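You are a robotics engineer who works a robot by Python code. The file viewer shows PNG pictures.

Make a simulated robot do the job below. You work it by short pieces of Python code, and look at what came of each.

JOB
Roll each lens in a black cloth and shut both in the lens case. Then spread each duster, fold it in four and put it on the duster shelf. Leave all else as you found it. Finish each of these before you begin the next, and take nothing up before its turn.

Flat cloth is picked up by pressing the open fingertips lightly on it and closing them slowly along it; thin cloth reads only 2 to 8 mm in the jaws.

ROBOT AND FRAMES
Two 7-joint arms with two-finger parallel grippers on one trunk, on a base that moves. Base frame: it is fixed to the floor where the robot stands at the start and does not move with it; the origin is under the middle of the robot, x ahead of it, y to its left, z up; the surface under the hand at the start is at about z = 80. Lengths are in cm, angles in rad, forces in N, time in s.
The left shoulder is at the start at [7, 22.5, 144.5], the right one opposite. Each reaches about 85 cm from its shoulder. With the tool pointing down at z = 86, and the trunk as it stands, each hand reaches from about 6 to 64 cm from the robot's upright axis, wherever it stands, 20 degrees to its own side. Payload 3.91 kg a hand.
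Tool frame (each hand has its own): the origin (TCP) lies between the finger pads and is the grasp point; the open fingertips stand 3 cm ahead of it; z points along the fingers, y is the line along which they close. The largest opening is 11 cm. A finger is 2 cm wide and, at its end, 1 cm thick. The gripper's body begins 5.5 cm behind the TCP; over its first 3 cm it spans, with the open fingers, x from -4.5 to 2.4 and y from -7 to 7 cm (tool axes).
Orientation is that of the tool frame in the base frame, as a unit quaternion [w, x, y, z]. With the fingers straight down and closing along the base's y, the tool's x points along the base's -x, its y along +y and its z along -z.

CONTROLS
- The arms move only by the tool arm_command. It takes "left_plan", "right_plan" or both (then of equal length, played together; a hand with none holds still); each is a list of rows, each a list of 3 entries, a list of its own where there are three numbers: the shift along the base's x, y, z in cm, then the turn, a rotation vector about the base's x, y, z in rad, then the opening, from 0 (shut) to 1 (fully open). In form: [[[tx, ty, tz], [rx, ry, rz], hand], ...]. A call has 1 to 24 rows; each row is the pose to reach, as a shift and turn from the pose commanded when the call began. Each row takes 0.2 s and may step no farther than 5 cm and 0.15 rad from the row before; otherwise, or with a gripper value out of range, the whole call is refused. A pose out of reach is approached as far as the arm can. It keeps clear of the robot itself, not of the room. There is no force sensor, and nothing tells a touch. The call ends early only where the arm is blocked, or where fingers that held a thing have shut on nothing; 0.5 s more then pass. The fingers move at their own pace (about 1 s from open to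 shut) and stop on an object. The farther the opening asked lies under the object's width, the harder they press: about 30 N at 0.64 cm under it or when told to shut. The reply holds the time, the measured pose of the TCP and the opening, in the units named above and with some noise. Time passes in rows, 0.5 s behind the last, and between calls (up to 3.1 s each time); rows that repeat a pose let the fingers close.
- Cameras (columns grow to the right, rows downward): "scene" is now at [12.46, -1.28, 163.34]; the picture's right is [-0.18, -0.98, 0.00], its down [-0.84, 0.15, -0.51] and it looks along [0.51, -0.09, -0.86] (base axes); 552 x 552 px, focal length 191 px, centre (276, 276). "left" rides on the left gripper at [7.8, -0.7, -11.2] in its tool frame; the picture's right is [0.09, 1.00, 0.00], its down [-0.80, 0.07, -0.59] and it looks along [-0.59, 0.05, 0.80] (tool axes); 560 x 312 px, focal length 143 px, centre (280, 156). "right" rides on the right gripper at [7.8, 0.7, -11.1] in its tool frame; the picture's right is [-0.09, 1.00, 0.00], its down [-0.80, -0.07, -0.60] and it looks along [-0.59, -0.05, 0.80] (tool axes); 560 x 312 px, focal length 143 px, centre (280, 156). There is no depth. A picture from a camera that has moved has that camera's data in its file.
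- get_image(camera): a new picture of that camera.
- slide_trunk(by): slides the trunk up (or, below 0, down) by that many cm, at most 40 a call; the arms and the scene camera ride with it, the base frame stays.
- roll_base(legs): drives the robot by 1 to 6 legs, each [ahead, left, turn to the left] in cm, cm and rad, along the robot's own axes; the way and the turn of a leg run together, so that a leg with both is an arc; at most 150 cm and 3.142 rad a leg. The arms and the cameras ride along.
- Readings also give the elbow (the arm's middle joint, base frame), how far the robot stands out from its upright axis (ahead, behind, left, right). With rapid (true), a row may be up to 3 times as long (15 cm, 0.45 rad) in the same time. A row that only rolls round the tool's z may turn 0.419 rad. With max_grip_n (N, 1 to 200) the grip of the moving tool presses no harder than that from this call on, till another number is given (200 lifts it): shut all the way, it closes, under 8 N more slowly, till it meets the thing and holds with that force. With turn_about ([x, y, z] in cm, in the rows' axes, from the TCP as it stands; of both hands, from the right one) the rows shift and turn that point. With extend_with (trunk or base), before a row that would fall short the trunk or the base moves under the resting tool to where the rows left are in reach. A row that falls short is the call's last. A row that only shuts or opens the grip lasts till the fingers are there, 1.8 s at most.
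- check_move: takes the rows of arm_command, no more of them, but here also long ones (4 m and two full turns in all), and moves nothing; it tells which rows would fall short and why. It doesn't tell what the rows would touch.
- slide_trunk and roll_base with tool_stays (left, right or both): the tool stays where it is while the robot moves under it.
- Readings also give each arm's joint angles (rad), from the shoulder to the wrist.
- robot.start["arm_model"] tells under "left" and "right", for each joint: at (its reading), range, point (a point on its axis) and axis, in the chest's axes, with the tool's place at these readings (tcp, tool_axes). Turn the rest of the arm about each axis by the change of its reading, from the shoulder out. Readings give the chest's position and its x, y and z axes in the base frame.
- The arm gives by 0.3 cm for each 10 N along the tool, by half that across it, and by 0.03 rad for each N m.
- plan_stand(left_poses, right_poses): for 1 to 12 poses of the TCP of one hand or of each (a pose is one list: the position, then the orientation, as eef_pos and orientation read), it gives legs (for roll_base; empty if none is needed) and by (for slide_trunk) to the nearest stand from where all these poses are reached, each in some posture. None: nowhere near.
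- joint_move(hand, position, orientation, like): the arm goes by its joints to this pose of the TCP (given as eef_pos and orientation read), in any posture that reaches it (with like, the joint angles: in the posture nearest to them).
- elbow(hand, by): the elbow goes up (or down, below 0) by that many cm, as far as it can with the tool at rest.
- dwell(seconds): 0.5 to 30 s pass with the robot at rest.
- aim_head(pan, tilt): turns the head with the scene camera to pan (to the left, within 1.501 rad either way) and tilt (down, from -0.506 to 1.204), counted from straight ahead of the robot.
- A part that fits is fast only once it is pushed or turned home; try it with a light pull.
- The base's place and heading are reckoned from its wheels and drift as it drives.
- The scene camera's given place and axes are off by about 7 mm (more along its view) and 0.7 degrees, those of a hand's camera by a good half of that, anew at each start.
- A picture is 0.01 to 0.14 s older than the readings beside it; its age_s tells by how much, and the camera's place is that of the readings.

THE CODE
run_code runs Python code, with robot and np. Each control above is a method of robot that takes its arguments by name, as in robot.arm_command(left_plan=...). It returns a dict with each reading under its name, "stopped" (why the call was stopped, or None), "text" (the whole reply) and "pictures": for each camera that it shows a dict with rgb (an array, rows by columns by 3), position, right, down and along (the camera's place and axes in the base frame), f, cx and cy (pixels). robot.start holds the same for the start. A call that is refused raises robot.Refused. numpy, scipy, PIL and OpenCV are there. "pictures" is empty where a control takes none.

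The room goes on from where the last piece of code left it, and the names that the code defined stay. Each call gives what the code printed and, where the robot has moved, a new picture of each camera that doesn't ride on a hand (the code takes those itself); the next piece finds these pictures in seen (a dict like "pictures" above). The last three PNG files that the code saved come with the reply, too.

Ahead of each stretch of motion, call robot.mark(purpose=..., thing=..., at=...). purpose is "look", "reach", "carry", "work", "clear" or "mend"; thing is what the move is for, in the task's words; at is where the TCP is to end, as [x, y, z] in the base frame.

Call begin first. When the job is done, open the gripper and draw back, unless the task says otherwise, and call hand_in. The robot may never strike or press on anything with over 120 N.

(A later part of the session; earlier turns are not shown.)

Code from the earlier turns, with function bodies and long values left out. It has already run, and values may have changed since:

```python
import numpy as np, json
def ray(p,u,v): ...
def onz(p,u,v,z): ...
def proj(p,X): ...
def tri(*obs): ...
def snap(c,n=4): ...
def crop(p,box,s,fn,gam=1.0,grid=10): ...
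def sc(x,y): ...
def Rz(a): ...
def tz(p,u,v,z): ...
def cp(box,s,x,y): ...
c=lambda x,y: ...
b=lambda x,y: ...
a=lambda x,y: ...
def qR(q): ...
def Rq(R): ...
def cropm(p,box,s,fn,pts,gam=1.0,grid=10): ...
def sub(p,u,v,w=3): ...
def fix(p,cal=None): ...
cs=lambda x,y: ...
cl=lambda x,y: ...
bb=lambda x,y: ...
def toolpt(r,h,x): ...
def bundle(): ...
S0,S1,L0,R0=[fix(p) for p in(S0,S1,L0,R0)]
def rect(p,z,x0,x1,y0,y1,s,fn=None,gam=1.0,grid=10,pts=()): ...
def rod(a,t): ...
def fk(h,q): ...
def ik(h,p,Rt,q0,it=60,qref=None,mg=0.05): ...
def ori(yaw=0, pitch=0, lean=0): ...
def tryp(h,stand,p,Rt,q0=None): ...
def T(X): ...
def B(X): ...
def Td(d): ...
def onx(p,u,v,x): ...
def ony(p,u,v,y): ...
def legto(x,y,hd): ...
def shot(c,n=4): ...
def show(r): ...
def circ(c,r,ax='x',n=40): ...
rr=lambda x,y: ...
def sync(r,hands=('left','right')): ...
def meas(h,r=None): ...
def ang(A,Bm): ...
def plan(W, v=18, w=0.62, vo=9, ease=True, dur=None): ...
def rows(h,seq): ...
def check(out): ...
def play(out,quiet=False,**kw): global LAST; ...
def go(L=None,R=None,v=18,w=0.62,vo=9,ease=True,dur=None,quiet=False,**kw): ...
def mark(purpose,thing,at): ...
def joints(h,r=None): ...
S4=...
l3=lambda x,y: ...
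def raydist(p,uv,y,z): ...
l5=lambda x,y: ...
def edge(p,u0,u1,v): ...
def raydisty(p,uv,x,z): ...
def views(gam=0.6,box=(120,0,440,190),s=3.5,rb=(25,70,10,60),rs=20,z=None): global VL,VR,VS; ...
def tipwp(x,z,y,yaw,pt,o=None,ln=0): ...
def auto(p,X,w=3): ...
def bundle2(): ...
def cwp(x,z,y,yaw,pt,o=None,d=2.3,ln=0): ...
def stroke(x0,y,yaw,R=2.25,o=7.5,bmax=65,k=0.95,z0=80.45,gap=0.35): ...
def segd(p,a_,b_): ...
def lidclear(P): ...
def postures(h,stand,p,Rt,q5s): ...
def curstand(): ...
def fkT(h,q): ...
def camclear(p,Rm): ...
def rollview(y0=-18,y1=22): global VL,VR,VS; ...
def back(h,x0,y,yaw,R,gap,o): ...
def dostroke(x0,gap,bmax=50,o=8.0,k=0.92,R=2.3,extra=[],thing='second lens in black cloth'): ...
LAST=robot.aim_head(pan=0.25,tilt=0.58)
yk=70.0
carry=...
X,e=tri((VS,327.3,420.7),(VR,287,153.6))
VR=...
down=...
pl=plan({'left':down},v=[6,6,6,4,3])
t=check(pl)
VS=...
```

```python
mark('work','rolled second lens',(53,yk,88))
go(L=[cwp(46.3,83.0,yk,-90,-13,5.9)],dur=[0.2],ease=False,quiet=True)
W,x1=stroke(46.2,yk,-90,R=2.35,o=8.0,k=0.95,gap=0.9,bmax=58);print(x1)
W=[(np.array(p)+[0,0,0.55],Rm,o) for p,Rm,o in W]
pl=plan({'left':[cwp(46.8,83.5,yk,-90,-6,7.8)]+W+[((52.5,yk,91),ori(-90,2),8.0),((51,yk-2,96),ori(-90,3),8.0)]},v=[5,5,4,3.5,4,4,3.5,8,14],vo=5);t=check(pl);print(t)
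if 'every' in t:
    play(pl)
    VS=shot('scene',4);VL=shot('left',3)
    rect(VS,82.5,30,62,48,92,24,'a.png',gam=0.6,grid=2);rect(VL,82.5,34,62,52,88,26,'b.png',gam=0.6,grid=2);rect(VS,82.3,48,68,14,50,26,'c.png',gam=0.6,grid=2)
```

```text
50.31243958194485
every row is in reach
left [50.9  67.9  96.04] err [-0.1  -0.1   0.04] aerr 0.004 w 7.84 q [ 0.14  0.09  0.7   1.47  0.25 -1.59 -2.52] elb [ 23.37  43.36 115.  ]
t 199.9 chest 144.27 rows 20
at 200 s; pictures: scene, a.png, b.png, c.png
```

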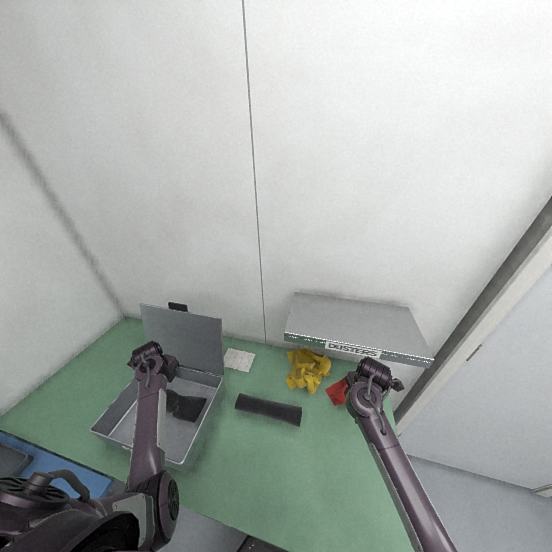

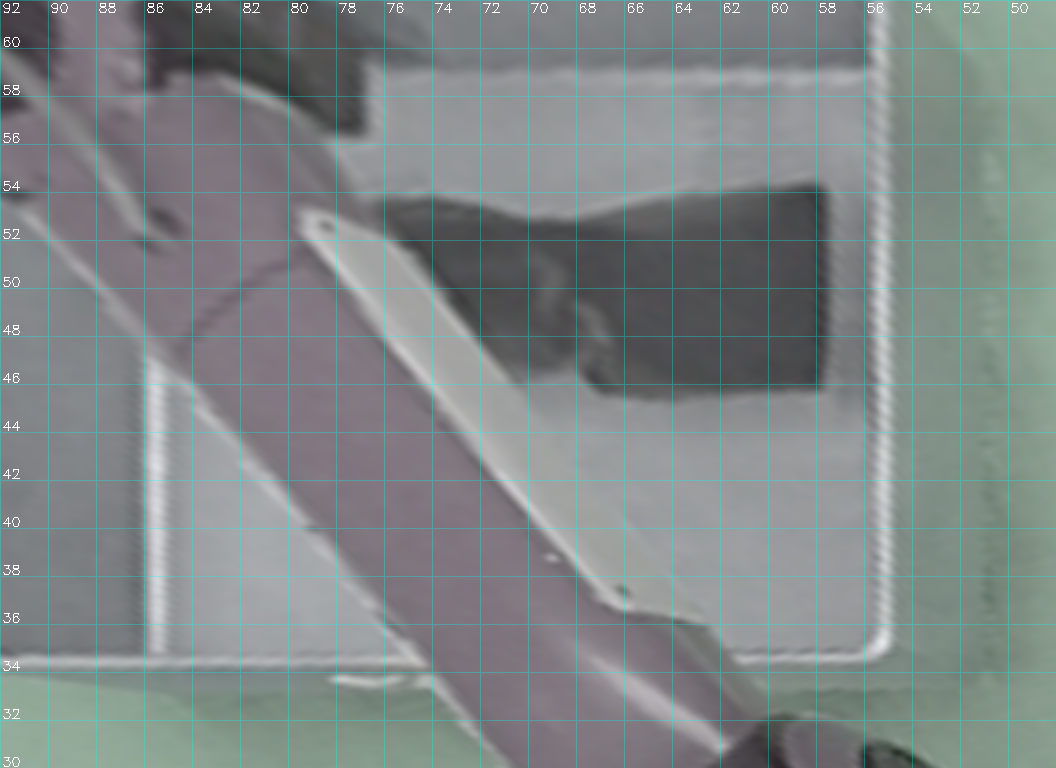

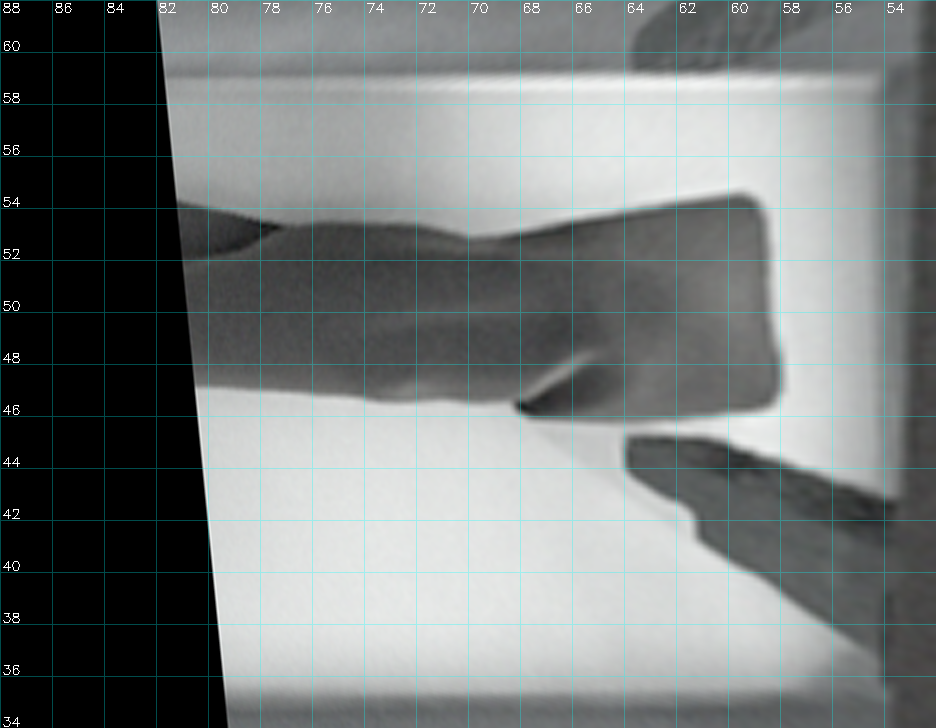

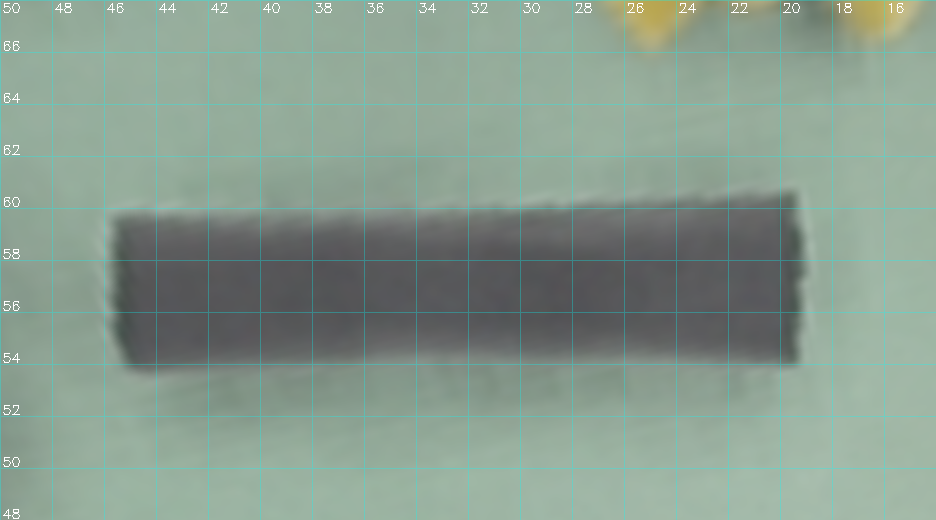

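```python
xc=57.1;zc=82.3;y1=32.5;yw=-88.5
app=[((52.5,50,96),ori(-89,6),8.0),cwp(xc-1.3,zc+7.5,y1+2,yw,13,8.0),cwp(xc-0.6,zc+2.8,y1,yw,15,8.0),cwp(xc,zc,y1,yw,15,7.6),cwp(xc,zc,y1,yw,15,5.5)]
carry=[cwp(xc-1,zc+4,y1,-89,10),cwp(53,97.5,35,-90,5),cwp(49,100,50,-90,4),cwp(47.5,99.5,66,-90,4),cwp(47.3,95,yk,-90,4),cwp(47.2,89.3,yk,-90,3)]
t=check(plan({'left':app+carry}));print(t)
if 'every' in t:
    mark('reach','rolled first lens',app[-1][0])
    go(L=app,v=[22,20,12,7,7],vo=4)
    go(L=[(None,None,0)],dur=[0.2],ease=False,max_grip_n=18)
    VL=shot('left',3);crop(VL,(120,0,440,190),3.5,'a.png',gam=0.6,grid=20)
```

```text
every row is in reach
left [56.5  32.48 84.57] err [-0.   -0.02  0.05] aerr 0.003 w 5.54 q [-0.07 -0.15 -0.09  1.36  0.33 -1.02 -1.78] elb [ 17.62  34.91 114.5 ]
t 204.4 chest 144.24 rows 17
left [56.43 32.41 84.57] err [-0.07 -0.09  0.05] aerr 0.001 w 4.42 q [-0.07 -0.15 -0.1   1.36  0.34 -1.01 -1.78] elb [ 17.49  34.96 114.5 ]
t 205.4 chest 144.23 rows 1
at 205 s; pictures: scene, a.png
```

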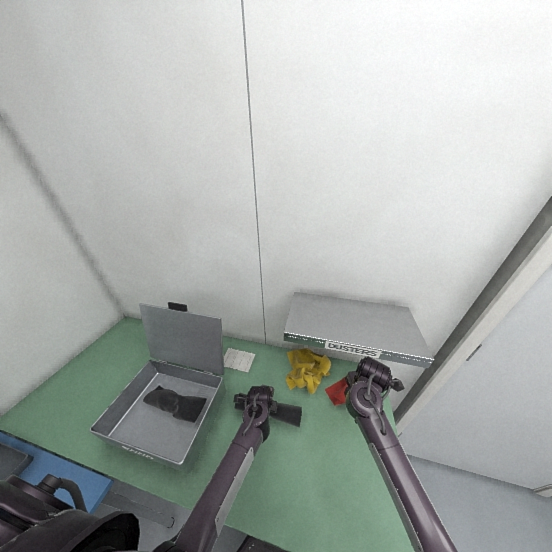

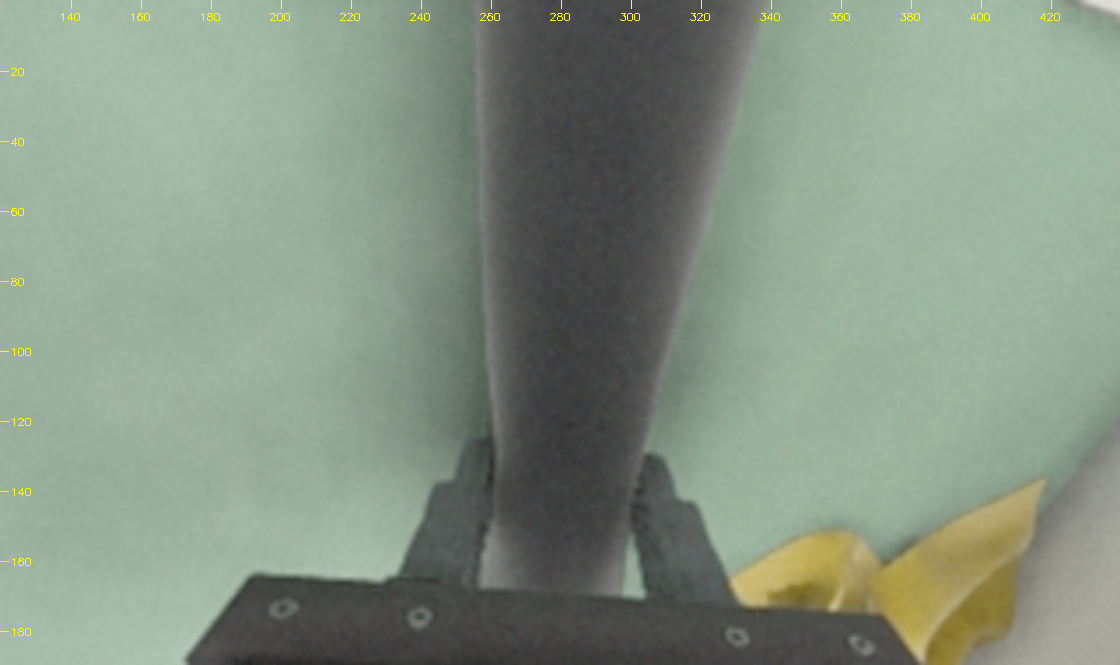

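```python
carry[-1]=cwp(47.8,90.6,yk,-90,3)
mark('carry','rolled first lens',(40.5,yk,85.2))
go(L=carry,v=[10,18,20,20,14,10])
VS=shot('scene',4);VL=shot('left',3)
rect(VS,86,30,62,48,92,24,'a.png',gam=0.6,grid=2);crop(VL,(0,0,560,200),2.2,'b.png',gam=0.7,grid=20)
```

```text
left [47.65 69.95 92.94] err [-0.02 -0.05  0.04] aerr 0.003 w 4.38 q [ 0.14  0.06  0.81  1.42  0.3  -1.51 -2.67] elb [ 23.    42.75 114.9 ]
t 210.6 chest 144.25 rows 20
at 211 s; pictures: scene, a.png, b.png
```

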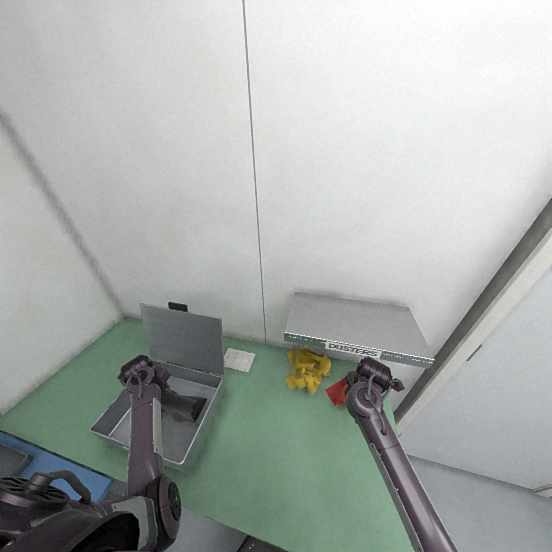

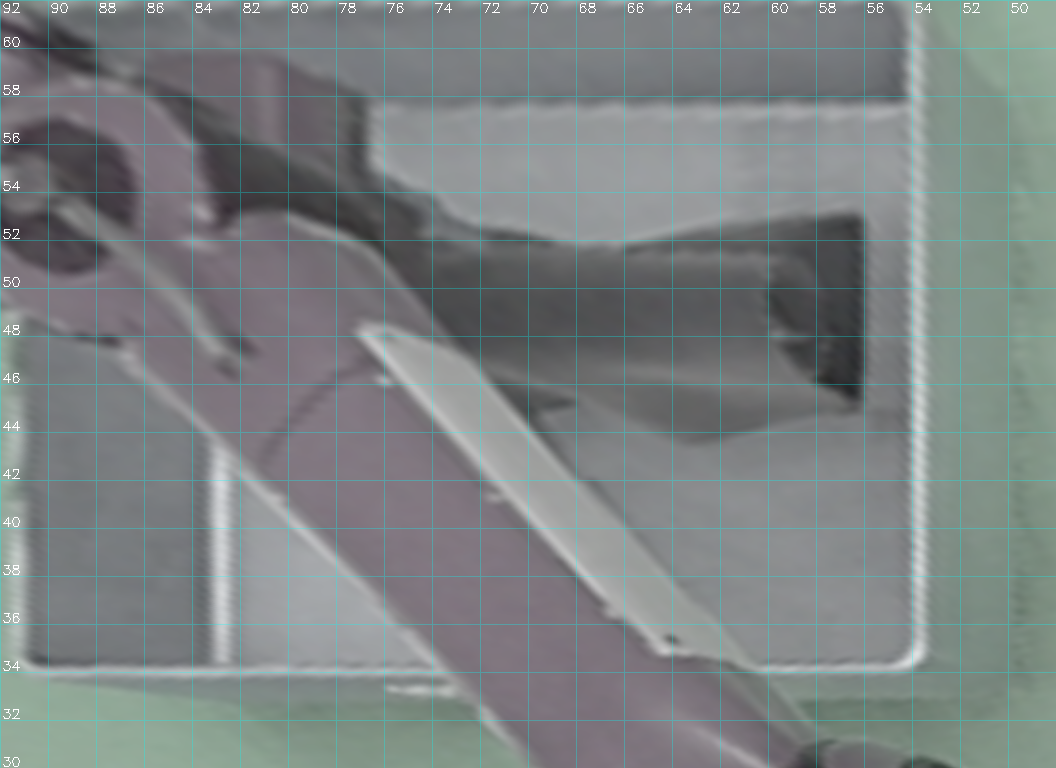

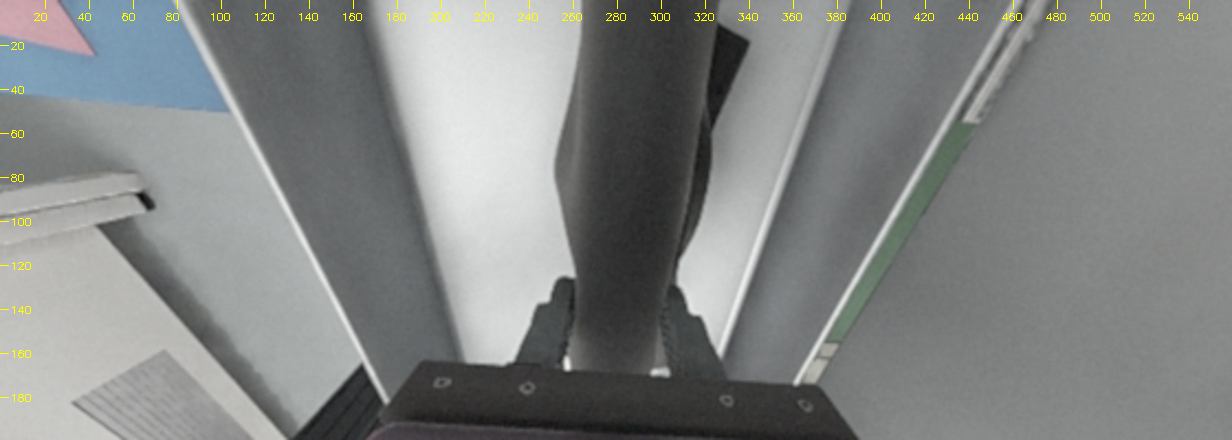

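```python
down=[cwp(46.8,88.3,yk,-90,2),cwp(44.2,86.9,yk,-90,-3),cwp(41.7,85.0,yk,-90,-9),cwp(40.2,83.4,yk,-90,-13),cwp(40.0,82.85,yk,-90,-14)]
pl=plan({'left':down},v=[6,6,6,5,3]);t=check(pl);print(t)
if 'every' in t:
    play(pl)
    VS=shot('scene',4);VL=shot('left',3)
    rect(VS,82.5,30,62,48,92,24,'a.png',gam=0.6,grid=2);rect(VL,82.5,32,62,60,86,30,'b.png',gam=0.6,grid=2)
```

```text
every row is in reach
left [40.6  69.95 85.27] err [ 0.04 -0.05  0.19] aerr 0.003 w 4.38 q [ 0.04  0.19  0.65  1.15  0.32 -1.48 -2.55] elb [ 20.44  46.3  115.1 ]
t 213.7 chest 144.26 rows 12
at 214 s; pictures: scene, a.png, b.png
```

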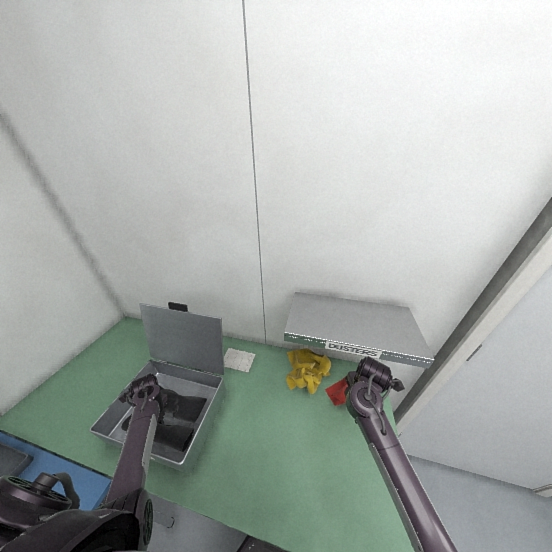

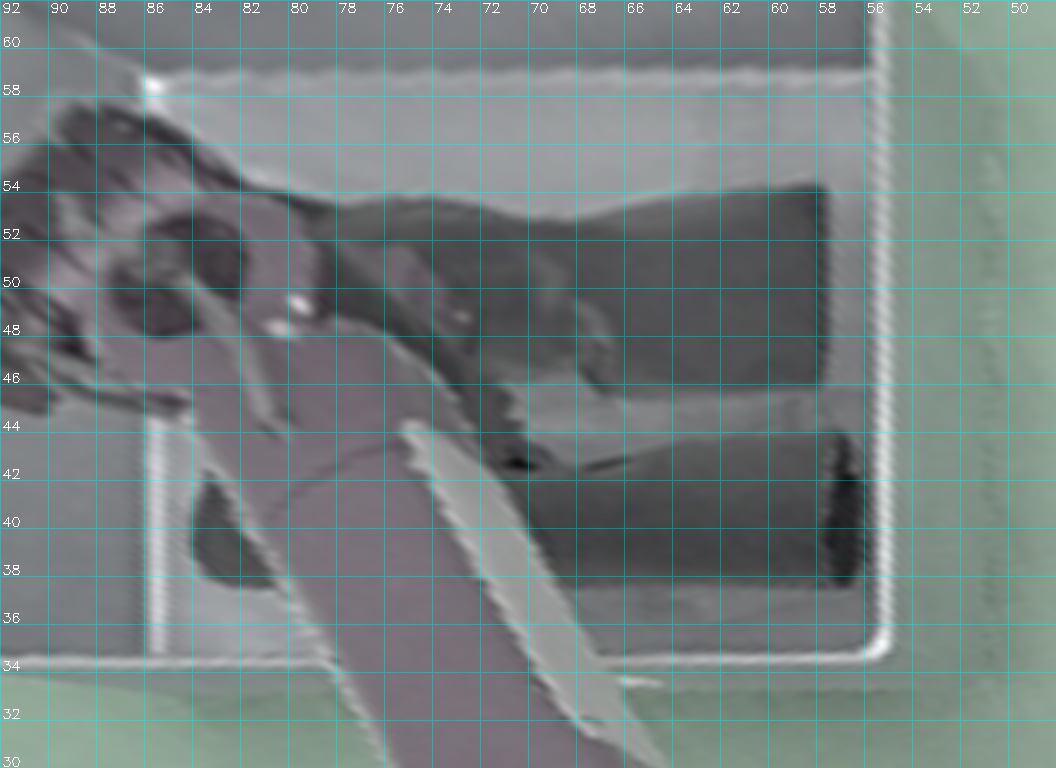

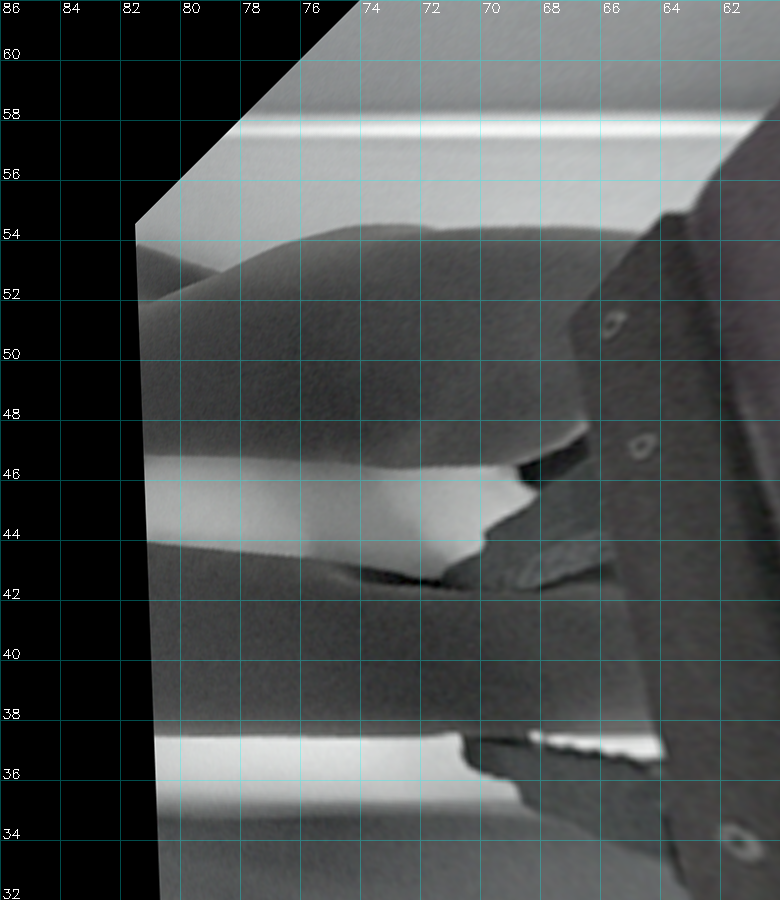

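```python
mark('clear','rolled first lens',(46,66,100))
go(L=[cwp(40.05,83.0,yk,-90,-14,5.9)],dur=[0.2],ease=False,quiet=True)
go(L=[cwp(41.2,87.2,yk,-90,-11,6.0),((44,68,96),ori(-90,-2),5),((46,64,102),ori(-88,3),4)],v=[9,16,16])
VS=shot('scene',6);VL=shot('left',6)
rect(VS,82.5,30,62,48,92,24,'a.png',gam=0.6,grid=2);rect(VL,83,32,62,52,88,28,'b.png',gam=0.45,grid=2)
crop(VS,(125,290,240,400),9,'c.png')
```

```text
left [ 45.93  63.9  102.1 ] err [-0.07 -0.1   0.1 ] aerr 0.003 w 4.16 q [-0.04  0.01  0.65  1.85  0.31 -1.78 -2.48] elb [ 17.86  40.99 114.2 ]
t 216.9 chest 144.25 rows 10
at 217 s; pictures: scene, a.png, b.png, c.png
```

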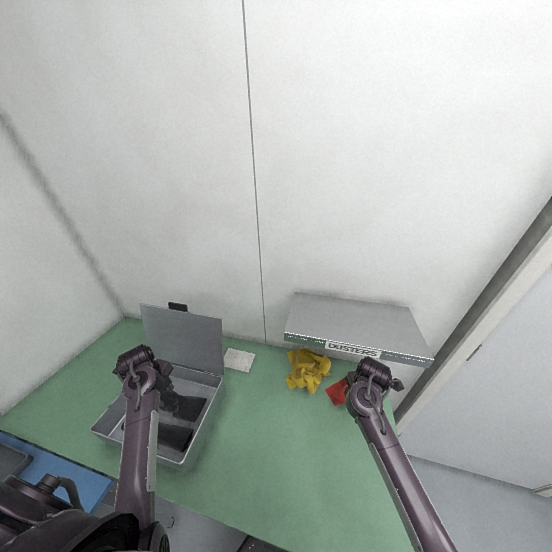

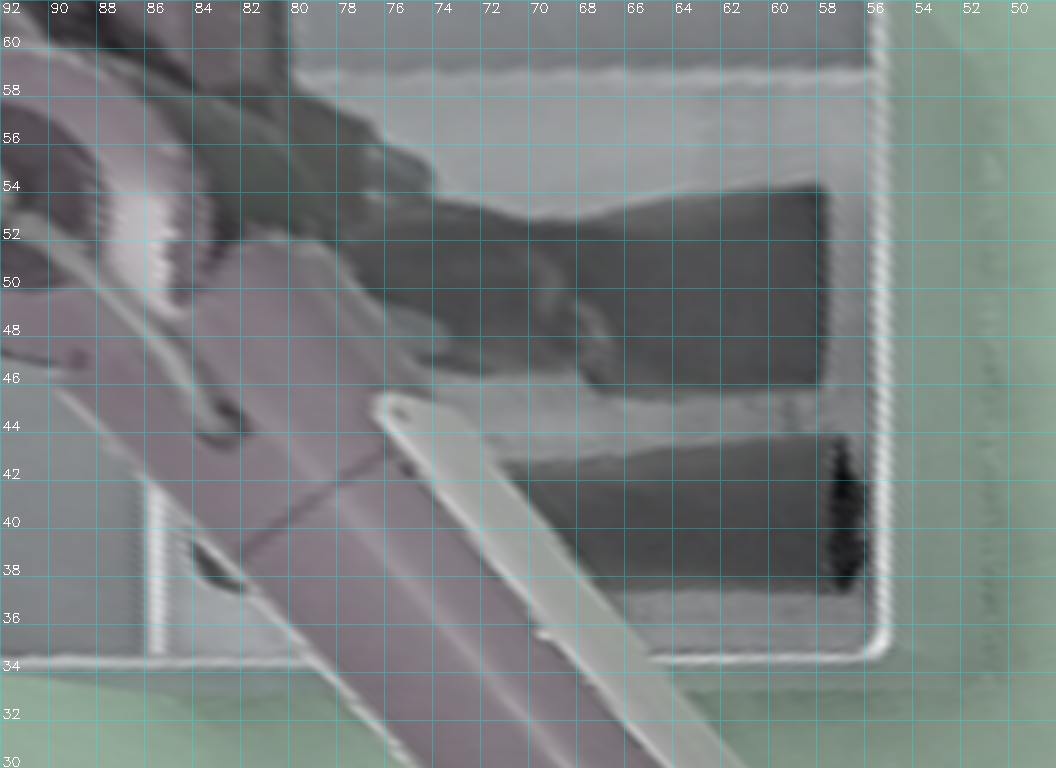

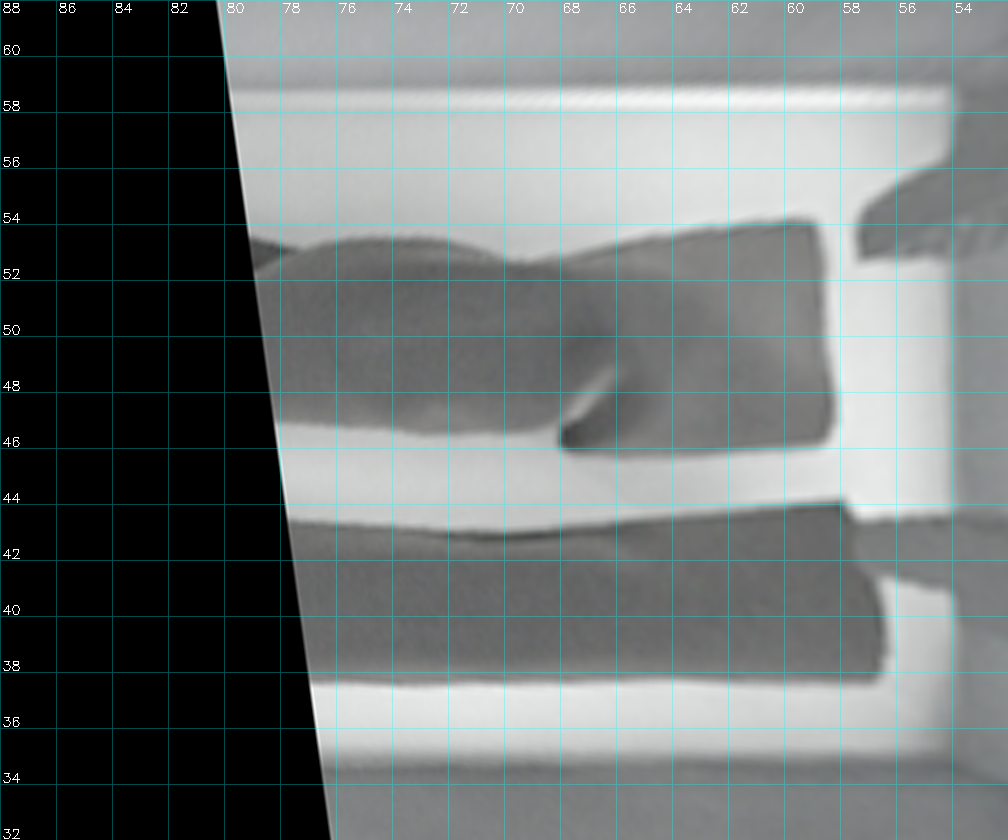

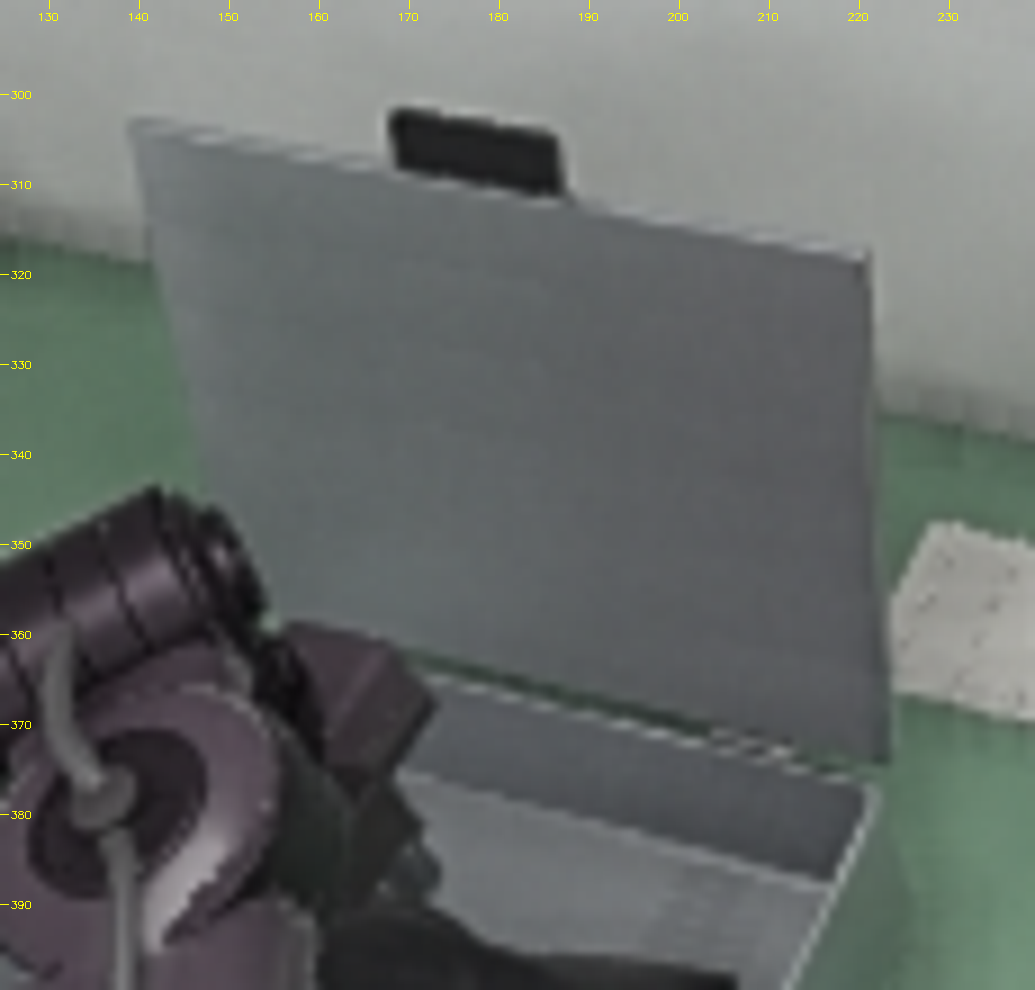

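```python
vs=lambda x,y:cp((125,290),9,x,y)
print('lid R top',ony(VS,*vs(868,254),52.0),'lid L top',ony(VS,*vs(128,120),88.1),'lid R bottom',ony(VS,*vs(890,764),52.0))
print('tab',ony(VS,*vs(388,110),74),ony(VS,*vs(556,132),66),ony(VS,*vs(397,168),74),ony(VS,*vs(567,196),66))
S0,S1,S4=fix(S0),fix(S1),fix(S4)
for n,o in(('lidR',[(VS,*vs(868,254)),(S4,*cp((120,270),6,386,176)),(S0,*b(795,136)),(S1,*a(1090,523))]),('tabR',[(VS,*vs(556,132)),(S4,*cp((120,270),6,131,107)),(S0,*b(657,83)),(S1,*a(963,285))]),('tabL',[(VS,*vs(388,110)),(S0,*b(585,73)),(S1,*a(872,192))])):
    X,e=tri(*o);print(n,T(X),e)
crop(VL,(300,0,560,200),4.5,'a.png',gam=0.7,grid=20)
```

```text
lid R top [ 68.07  52.   116.43] lid L top [ 67.52  88.1  116.81] lid R bottom [61.06 52.   90.98]
tab [ 68.3   74.   119.54] [ 68.64  66.   119.65] [ 67.61  74.   116.85] [ 68.05  66.   116.56]
lidR [ 67.88  51.73 116.71] [array([ 0.3, -0.1]), array([ 0.1, -0.3]), array([-0.4, -0. ]), array([-0.4,  0.2])]
tabR [ 68.93  66.06 119.39] [array([ 0.6, -0. ]), array([-0.3, -0. ]), array([0.1, 0.2]), array([-0.1, -0.4])]
tabL [ 67.95  73.3  119.99] [array([ 0.5, -0. ]), array([-0.2,  0.1]), array([-0.1, -0.3])]
at 217 s; pictures: a.png
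```

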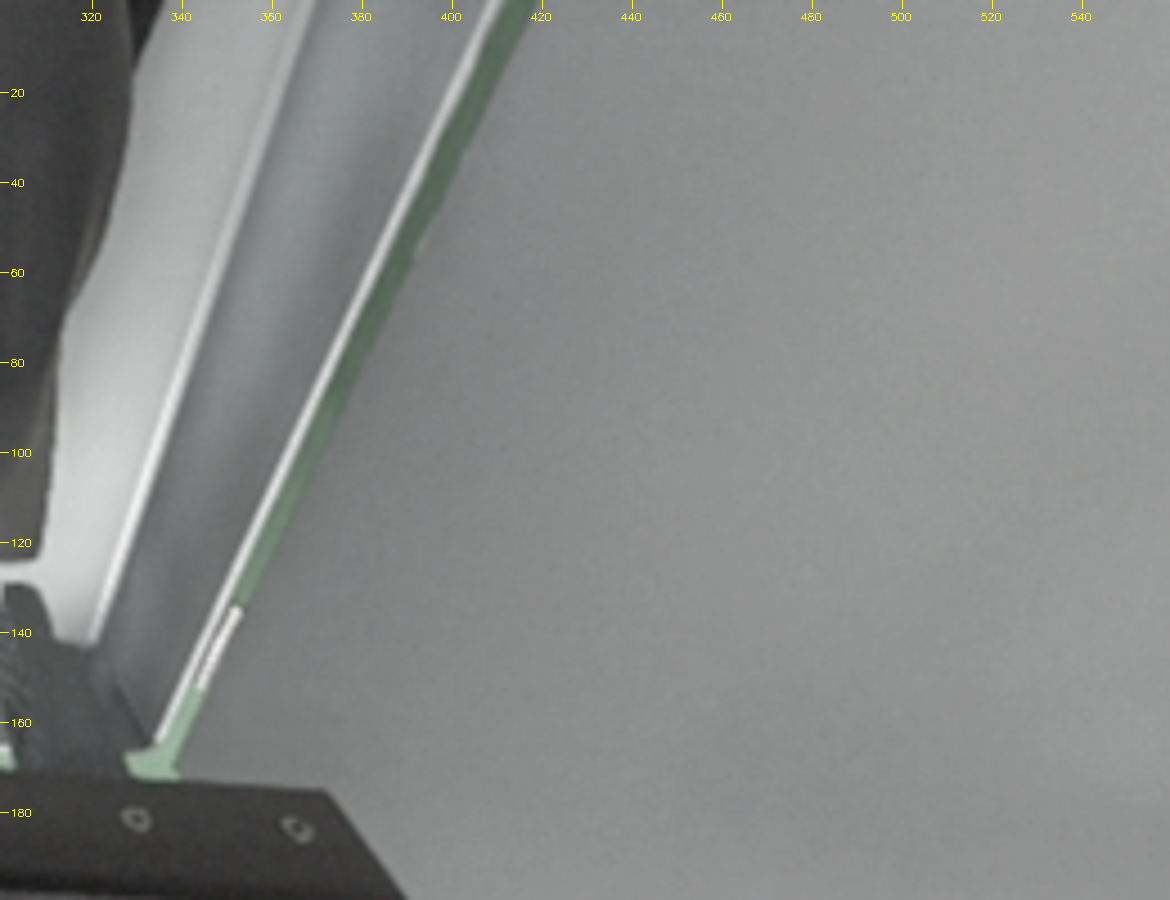

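```python
HG=np.array([60.75,0,90.25])
def lidpose(th,back=0,n=0,o=None,phi=48,rc=28.7,y=71.3):
    th=np.radians(th);ph=np.radians(phi)
    er=np.array([-np.cos(th),0,np.sin(th)]);ey=np.array([0,1.,0]);en=np.array([np.sin(th),0,np.cos(th)])
    z=-np.cos(ph)*er+np.sin(ph)*ey;x=np.sin(ph)*er+np.cos(ph)*ey
    Rm=np.stack([x,np.cross(z,x),z],1)
    tip=HG+rc*er+y*ey+n*en
    return (tip-(3+back)*z,Rm,o)
pre=[((50,60,114),ori(-90,8,18),4),((62,61,124),ori(-90,-5,42),4),lidpose(105,4.5,o=4)]
swing=[lidpose(105,0,o=3)]+[lidpose(t) for t in(95,80,65,50,35,20,10,0)]
print(pre[-1][0],swing[-1][0],swing[-1][1][:,2])
print(check(plan({'left':pre})));print(check(plan({'left':pre+swing})))
q=np.array(LAST['left_joint angles']);x,y,hd,zs=curstand();Rc=Rz(hd);c=np.array([x,y,zs])
for p,Rm,o in plan({'left':pre+swing})['left'][::3]:
    q,ep,er=ik('left',Rc.T@(p-c),Rc.T@Rm,q);print(p,q,'%.1f'%ep,(fk('left',q)[2]@Rc.T+c)[3])
```

```text
[ 69.48  65.73 122.82] [30.04 69.07 90.25] [0.67 0.74 0.  ]
left hand would fall short: row 7, 8, 9, 10, 11, 12, 13 (row 7: joint 6 at its end (1 is at the shoulder); short by 3.7 cm and 0.105 rad; another posture of the arm reaches the last pose; with extend_with the robot looks for a place from which the rows are in reach)
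left hand would fall short: row 5, 6, 7, 8, 9, 10 (row 5: joint 6 at its end (1 is at the shoulder); short by 0.6 cm and 0.017 rad; another posture of the arm reaches the last pose; with extend_with the robot looks for a place from which the rows are in reach)
[ 46.14  63.43 103.24] [-0.07  0.03  0.61  1.89  0.31 -1.79 -2.45] 0.0 [ 17.38  41.58 114.28]
[ 49.04  60.17 112.2 ] [-0.17  0.27  0.33  2.13  0.32 -1.88 -2.13] 0.0 [ 14.85  48.43 115.66]
[ 55.53  60.28 120.71] [ 0.11  0.54  0.1   2.02  0.   -1.96 -1.71] 1.7 [ 22.69  55.3  119.09]
[ 64.94  61.95 123.86] [ 0.62  0.69 -0.39  1.55 -0.   -1.96 -1.67] 2.8 [ 33.12  58.09 126.23]
[ 68.72  69.07 119.91] [ 0.8   0.68 -0.52  1.14 -0.1  -1.92 -1.71] 0.0 [ 36.23  57.58 128.84]
[ 58.38  69.07 120.69] [ 0.17  0.89 -0.14  1.82  0.19 -1.89 -1.68] 0.0 [ 23.13  62.75 125.81]
[ 48.28  69.07 118.3 ] [-0.65  0.95  0.28  2.22  0.52 -1.57 -1.5 ] 0.0 [  9.2   64.53 129.66]
[ 39.63  69.07 112.55] [-1.05  0.72  0.19  2.29  1.02 -0.91 -1.55] 0.0 [ -0.4   59.96 131.42]
[ 33.39  69.07 104.19] [-1.05  0.32  0.15  2.01  0.84 -0.19 -1.25] 0.0 [ -5.95  49.46 128.47]
[30.34 69.07 94.25] [-0.77  0.16  0.1   1.42  0.92  0.36 -0.84] 0.0 [ -1.42  44.95 121.66]
at 217 s; pictures: scene
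```

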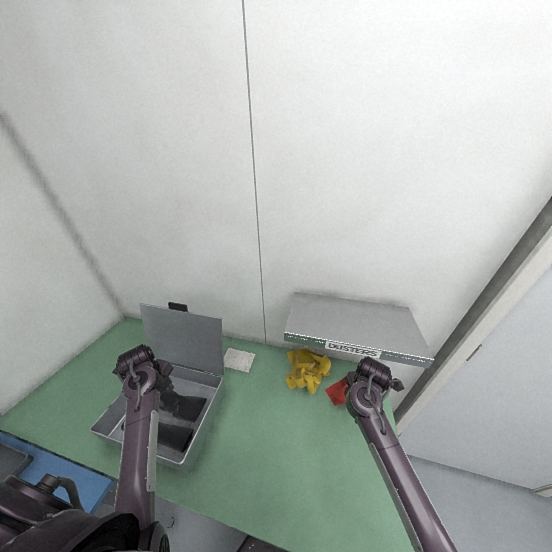

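```python
def lidpose(th,tho=None,back=0,n=0,o=None,phi=45,rc=29.5,y=70.5):
    tho=th if tho is None else tho
    th=np.radians(th);to=np.radians(tho);ph=np.radians(phi)
    er=lambda t:np.array([-np.cos(t),0,np.sin(t)]);ey=np.array([0,1.,0]);en=np.array([np.sin(th),0,np.cos(th)])
    z=-np.cos(ph)*er(to)+np.sin(ph)*ey;x=np.sin(ph)*er(to)+np.cos(ph)*ey
    Rm=np.stack([x,np.cross(z,x),z],1)
    mid=HG+rc*er(th)+y*ey+n*en      # 1.2 cm behind the fingertips
    return (mid-(1.8+back)*z,Rm,o)
for to in(75,65):
    pre=[((50,61,112),ori(-90,22,15),4.5),lidpose(97,to-3,back=6,o=5),lidpose(103,to,back=4,o=5)]
    swing=[lidpose(105,to,o=4.5),lidpose(100,to,o=2.6),lidpose(90,to-2,o=2.2),lidpose(78,to-7,o=1.8),lidpose(62,min(60,to-12),o=1.5),lidpose(46,44),lidpose(30),lidpose(15),lidpose(0)]
    print([np.round(p[0],1).tolist() for p in pre])
    print(check(plan({'left':pre})));print(check(plan({'left':pre+swing})))
```

```text
[[50, 61, 112], [62.6, 65.0, 124.8], [66.3, 66.4, 123.0]]
every row is in reach
every row is in reach
[[50, 61, 112], [61.8, 65.0, 124.4], [65.7, 66.4, 122.7]]
every row is in reach
every row is in reach
at 217 s; pictures: scene
```

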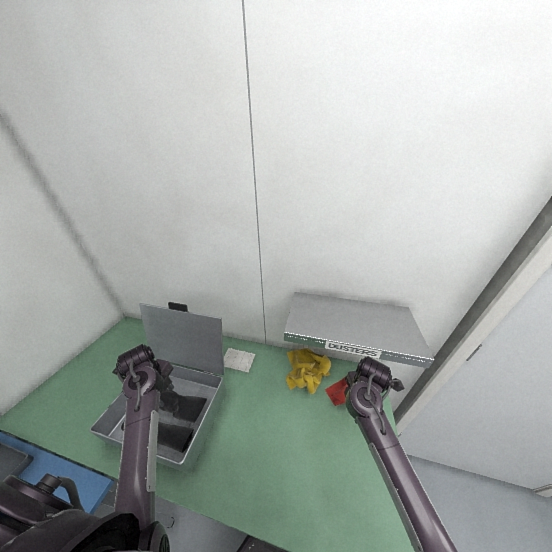

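```python
to=75
pre=[((50,61,112),ori(-90,22,15),4.5),lidpose(97,to-3,back=6,o=5),lidpose(103,to,back=4,o=5)]
mark('reach','lid of the lens case',lidpose(105,to)[0])
go(L=pre,v=[18,18,10])
VL=shot('left',4);VS=shot('scene',4)
er=lambda t:np.array([-np.cos(np.radians(t)),0,np.sin(np.radians(t))])
pts=[HG+r_*er(105)+[0,y_,0] for r_ in(27.1,30.3) for y_ in(66,74)]
cropm(VL,(160,0,400,190),5,'a.png',proj(VL,B(pts)),gam=0.7,grid=20);rect(VS,82.5,30,62,48,92,24,'b.png',gam=0.5,grid=2)
```

```text
left [ 66.36  66.36 122.99] err [ 0.04 -0.04  0.03] aerr 0.004 w 4.96 q [ 0.45  0.79 -0.28  1.67  0.15 -1.81 -1.56] elb [ 28.84  60.41 125.9 ]
t 220.4 chest 144.29 rows 13
at 220 s; pictures: scene, a.png, b.png
```

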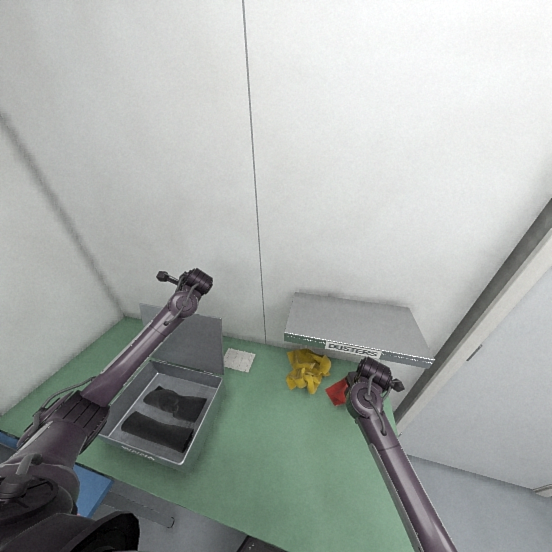

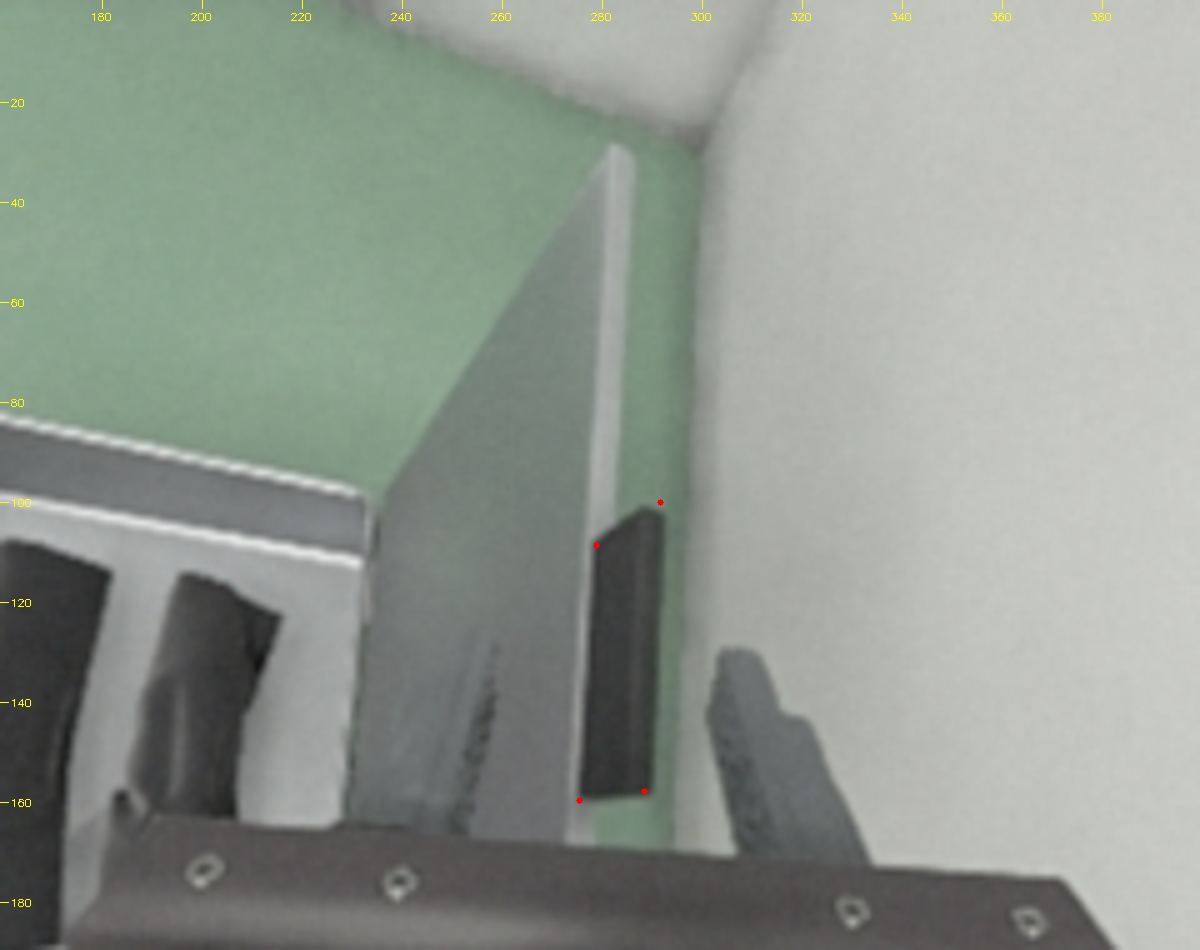

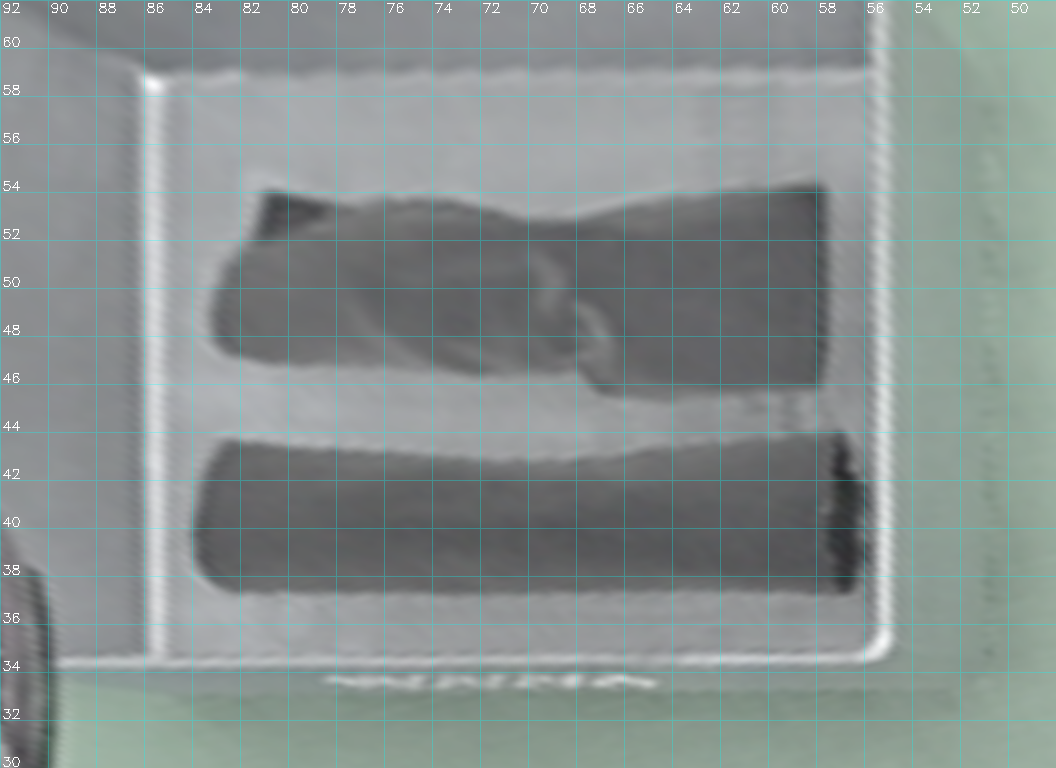

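```python
swing=[lidpose(105,to,o=4.2),lidpose(101,to,o=2.4),lidpose(90,to-2,o=1.9),lidpose(78,to-7,o=1.6),lidpose(62,59,o=1.4),lidpose(46,45),lidpose(30),lidpose(15),lidpose(6),lidpose(1.0)]
pl=plan({'left':swing},v=[7,4,7,12,14,14,14,13,9,4],w=0.55,vo=4);t=check(pl);print(t,len(pl['left']))
if 'every' in t:
    mark('work','lid of the lens case',swing[-1][0])
    n1=7
    play({'left':pl['left'][:-24]},quiet=True) and play({'left':pl['left'][-24:]})
    VL=shot('left',4);VS=shot('scene',4)
    crop(VL,(160,0,400,190),5,'a.png',gam=0.7,grid=20);crop(VS,(60,340,240,500),6,'b.png',gam=0.8,grid=20)
```

```text
every row is in reach 33
left [29.92 69.11 90.87] err [-0.06 -0.12  0.08] aerr 0.003 w 1.54 q [-0.62 -0.01  0.38  1.22  0.62  0.72 -0.9 ] elb [  1.73  40.04 118.8 ]
t 228.5 chest 144.3 rows 24
at 228 s; pictures: scene, a.png, b.png
```

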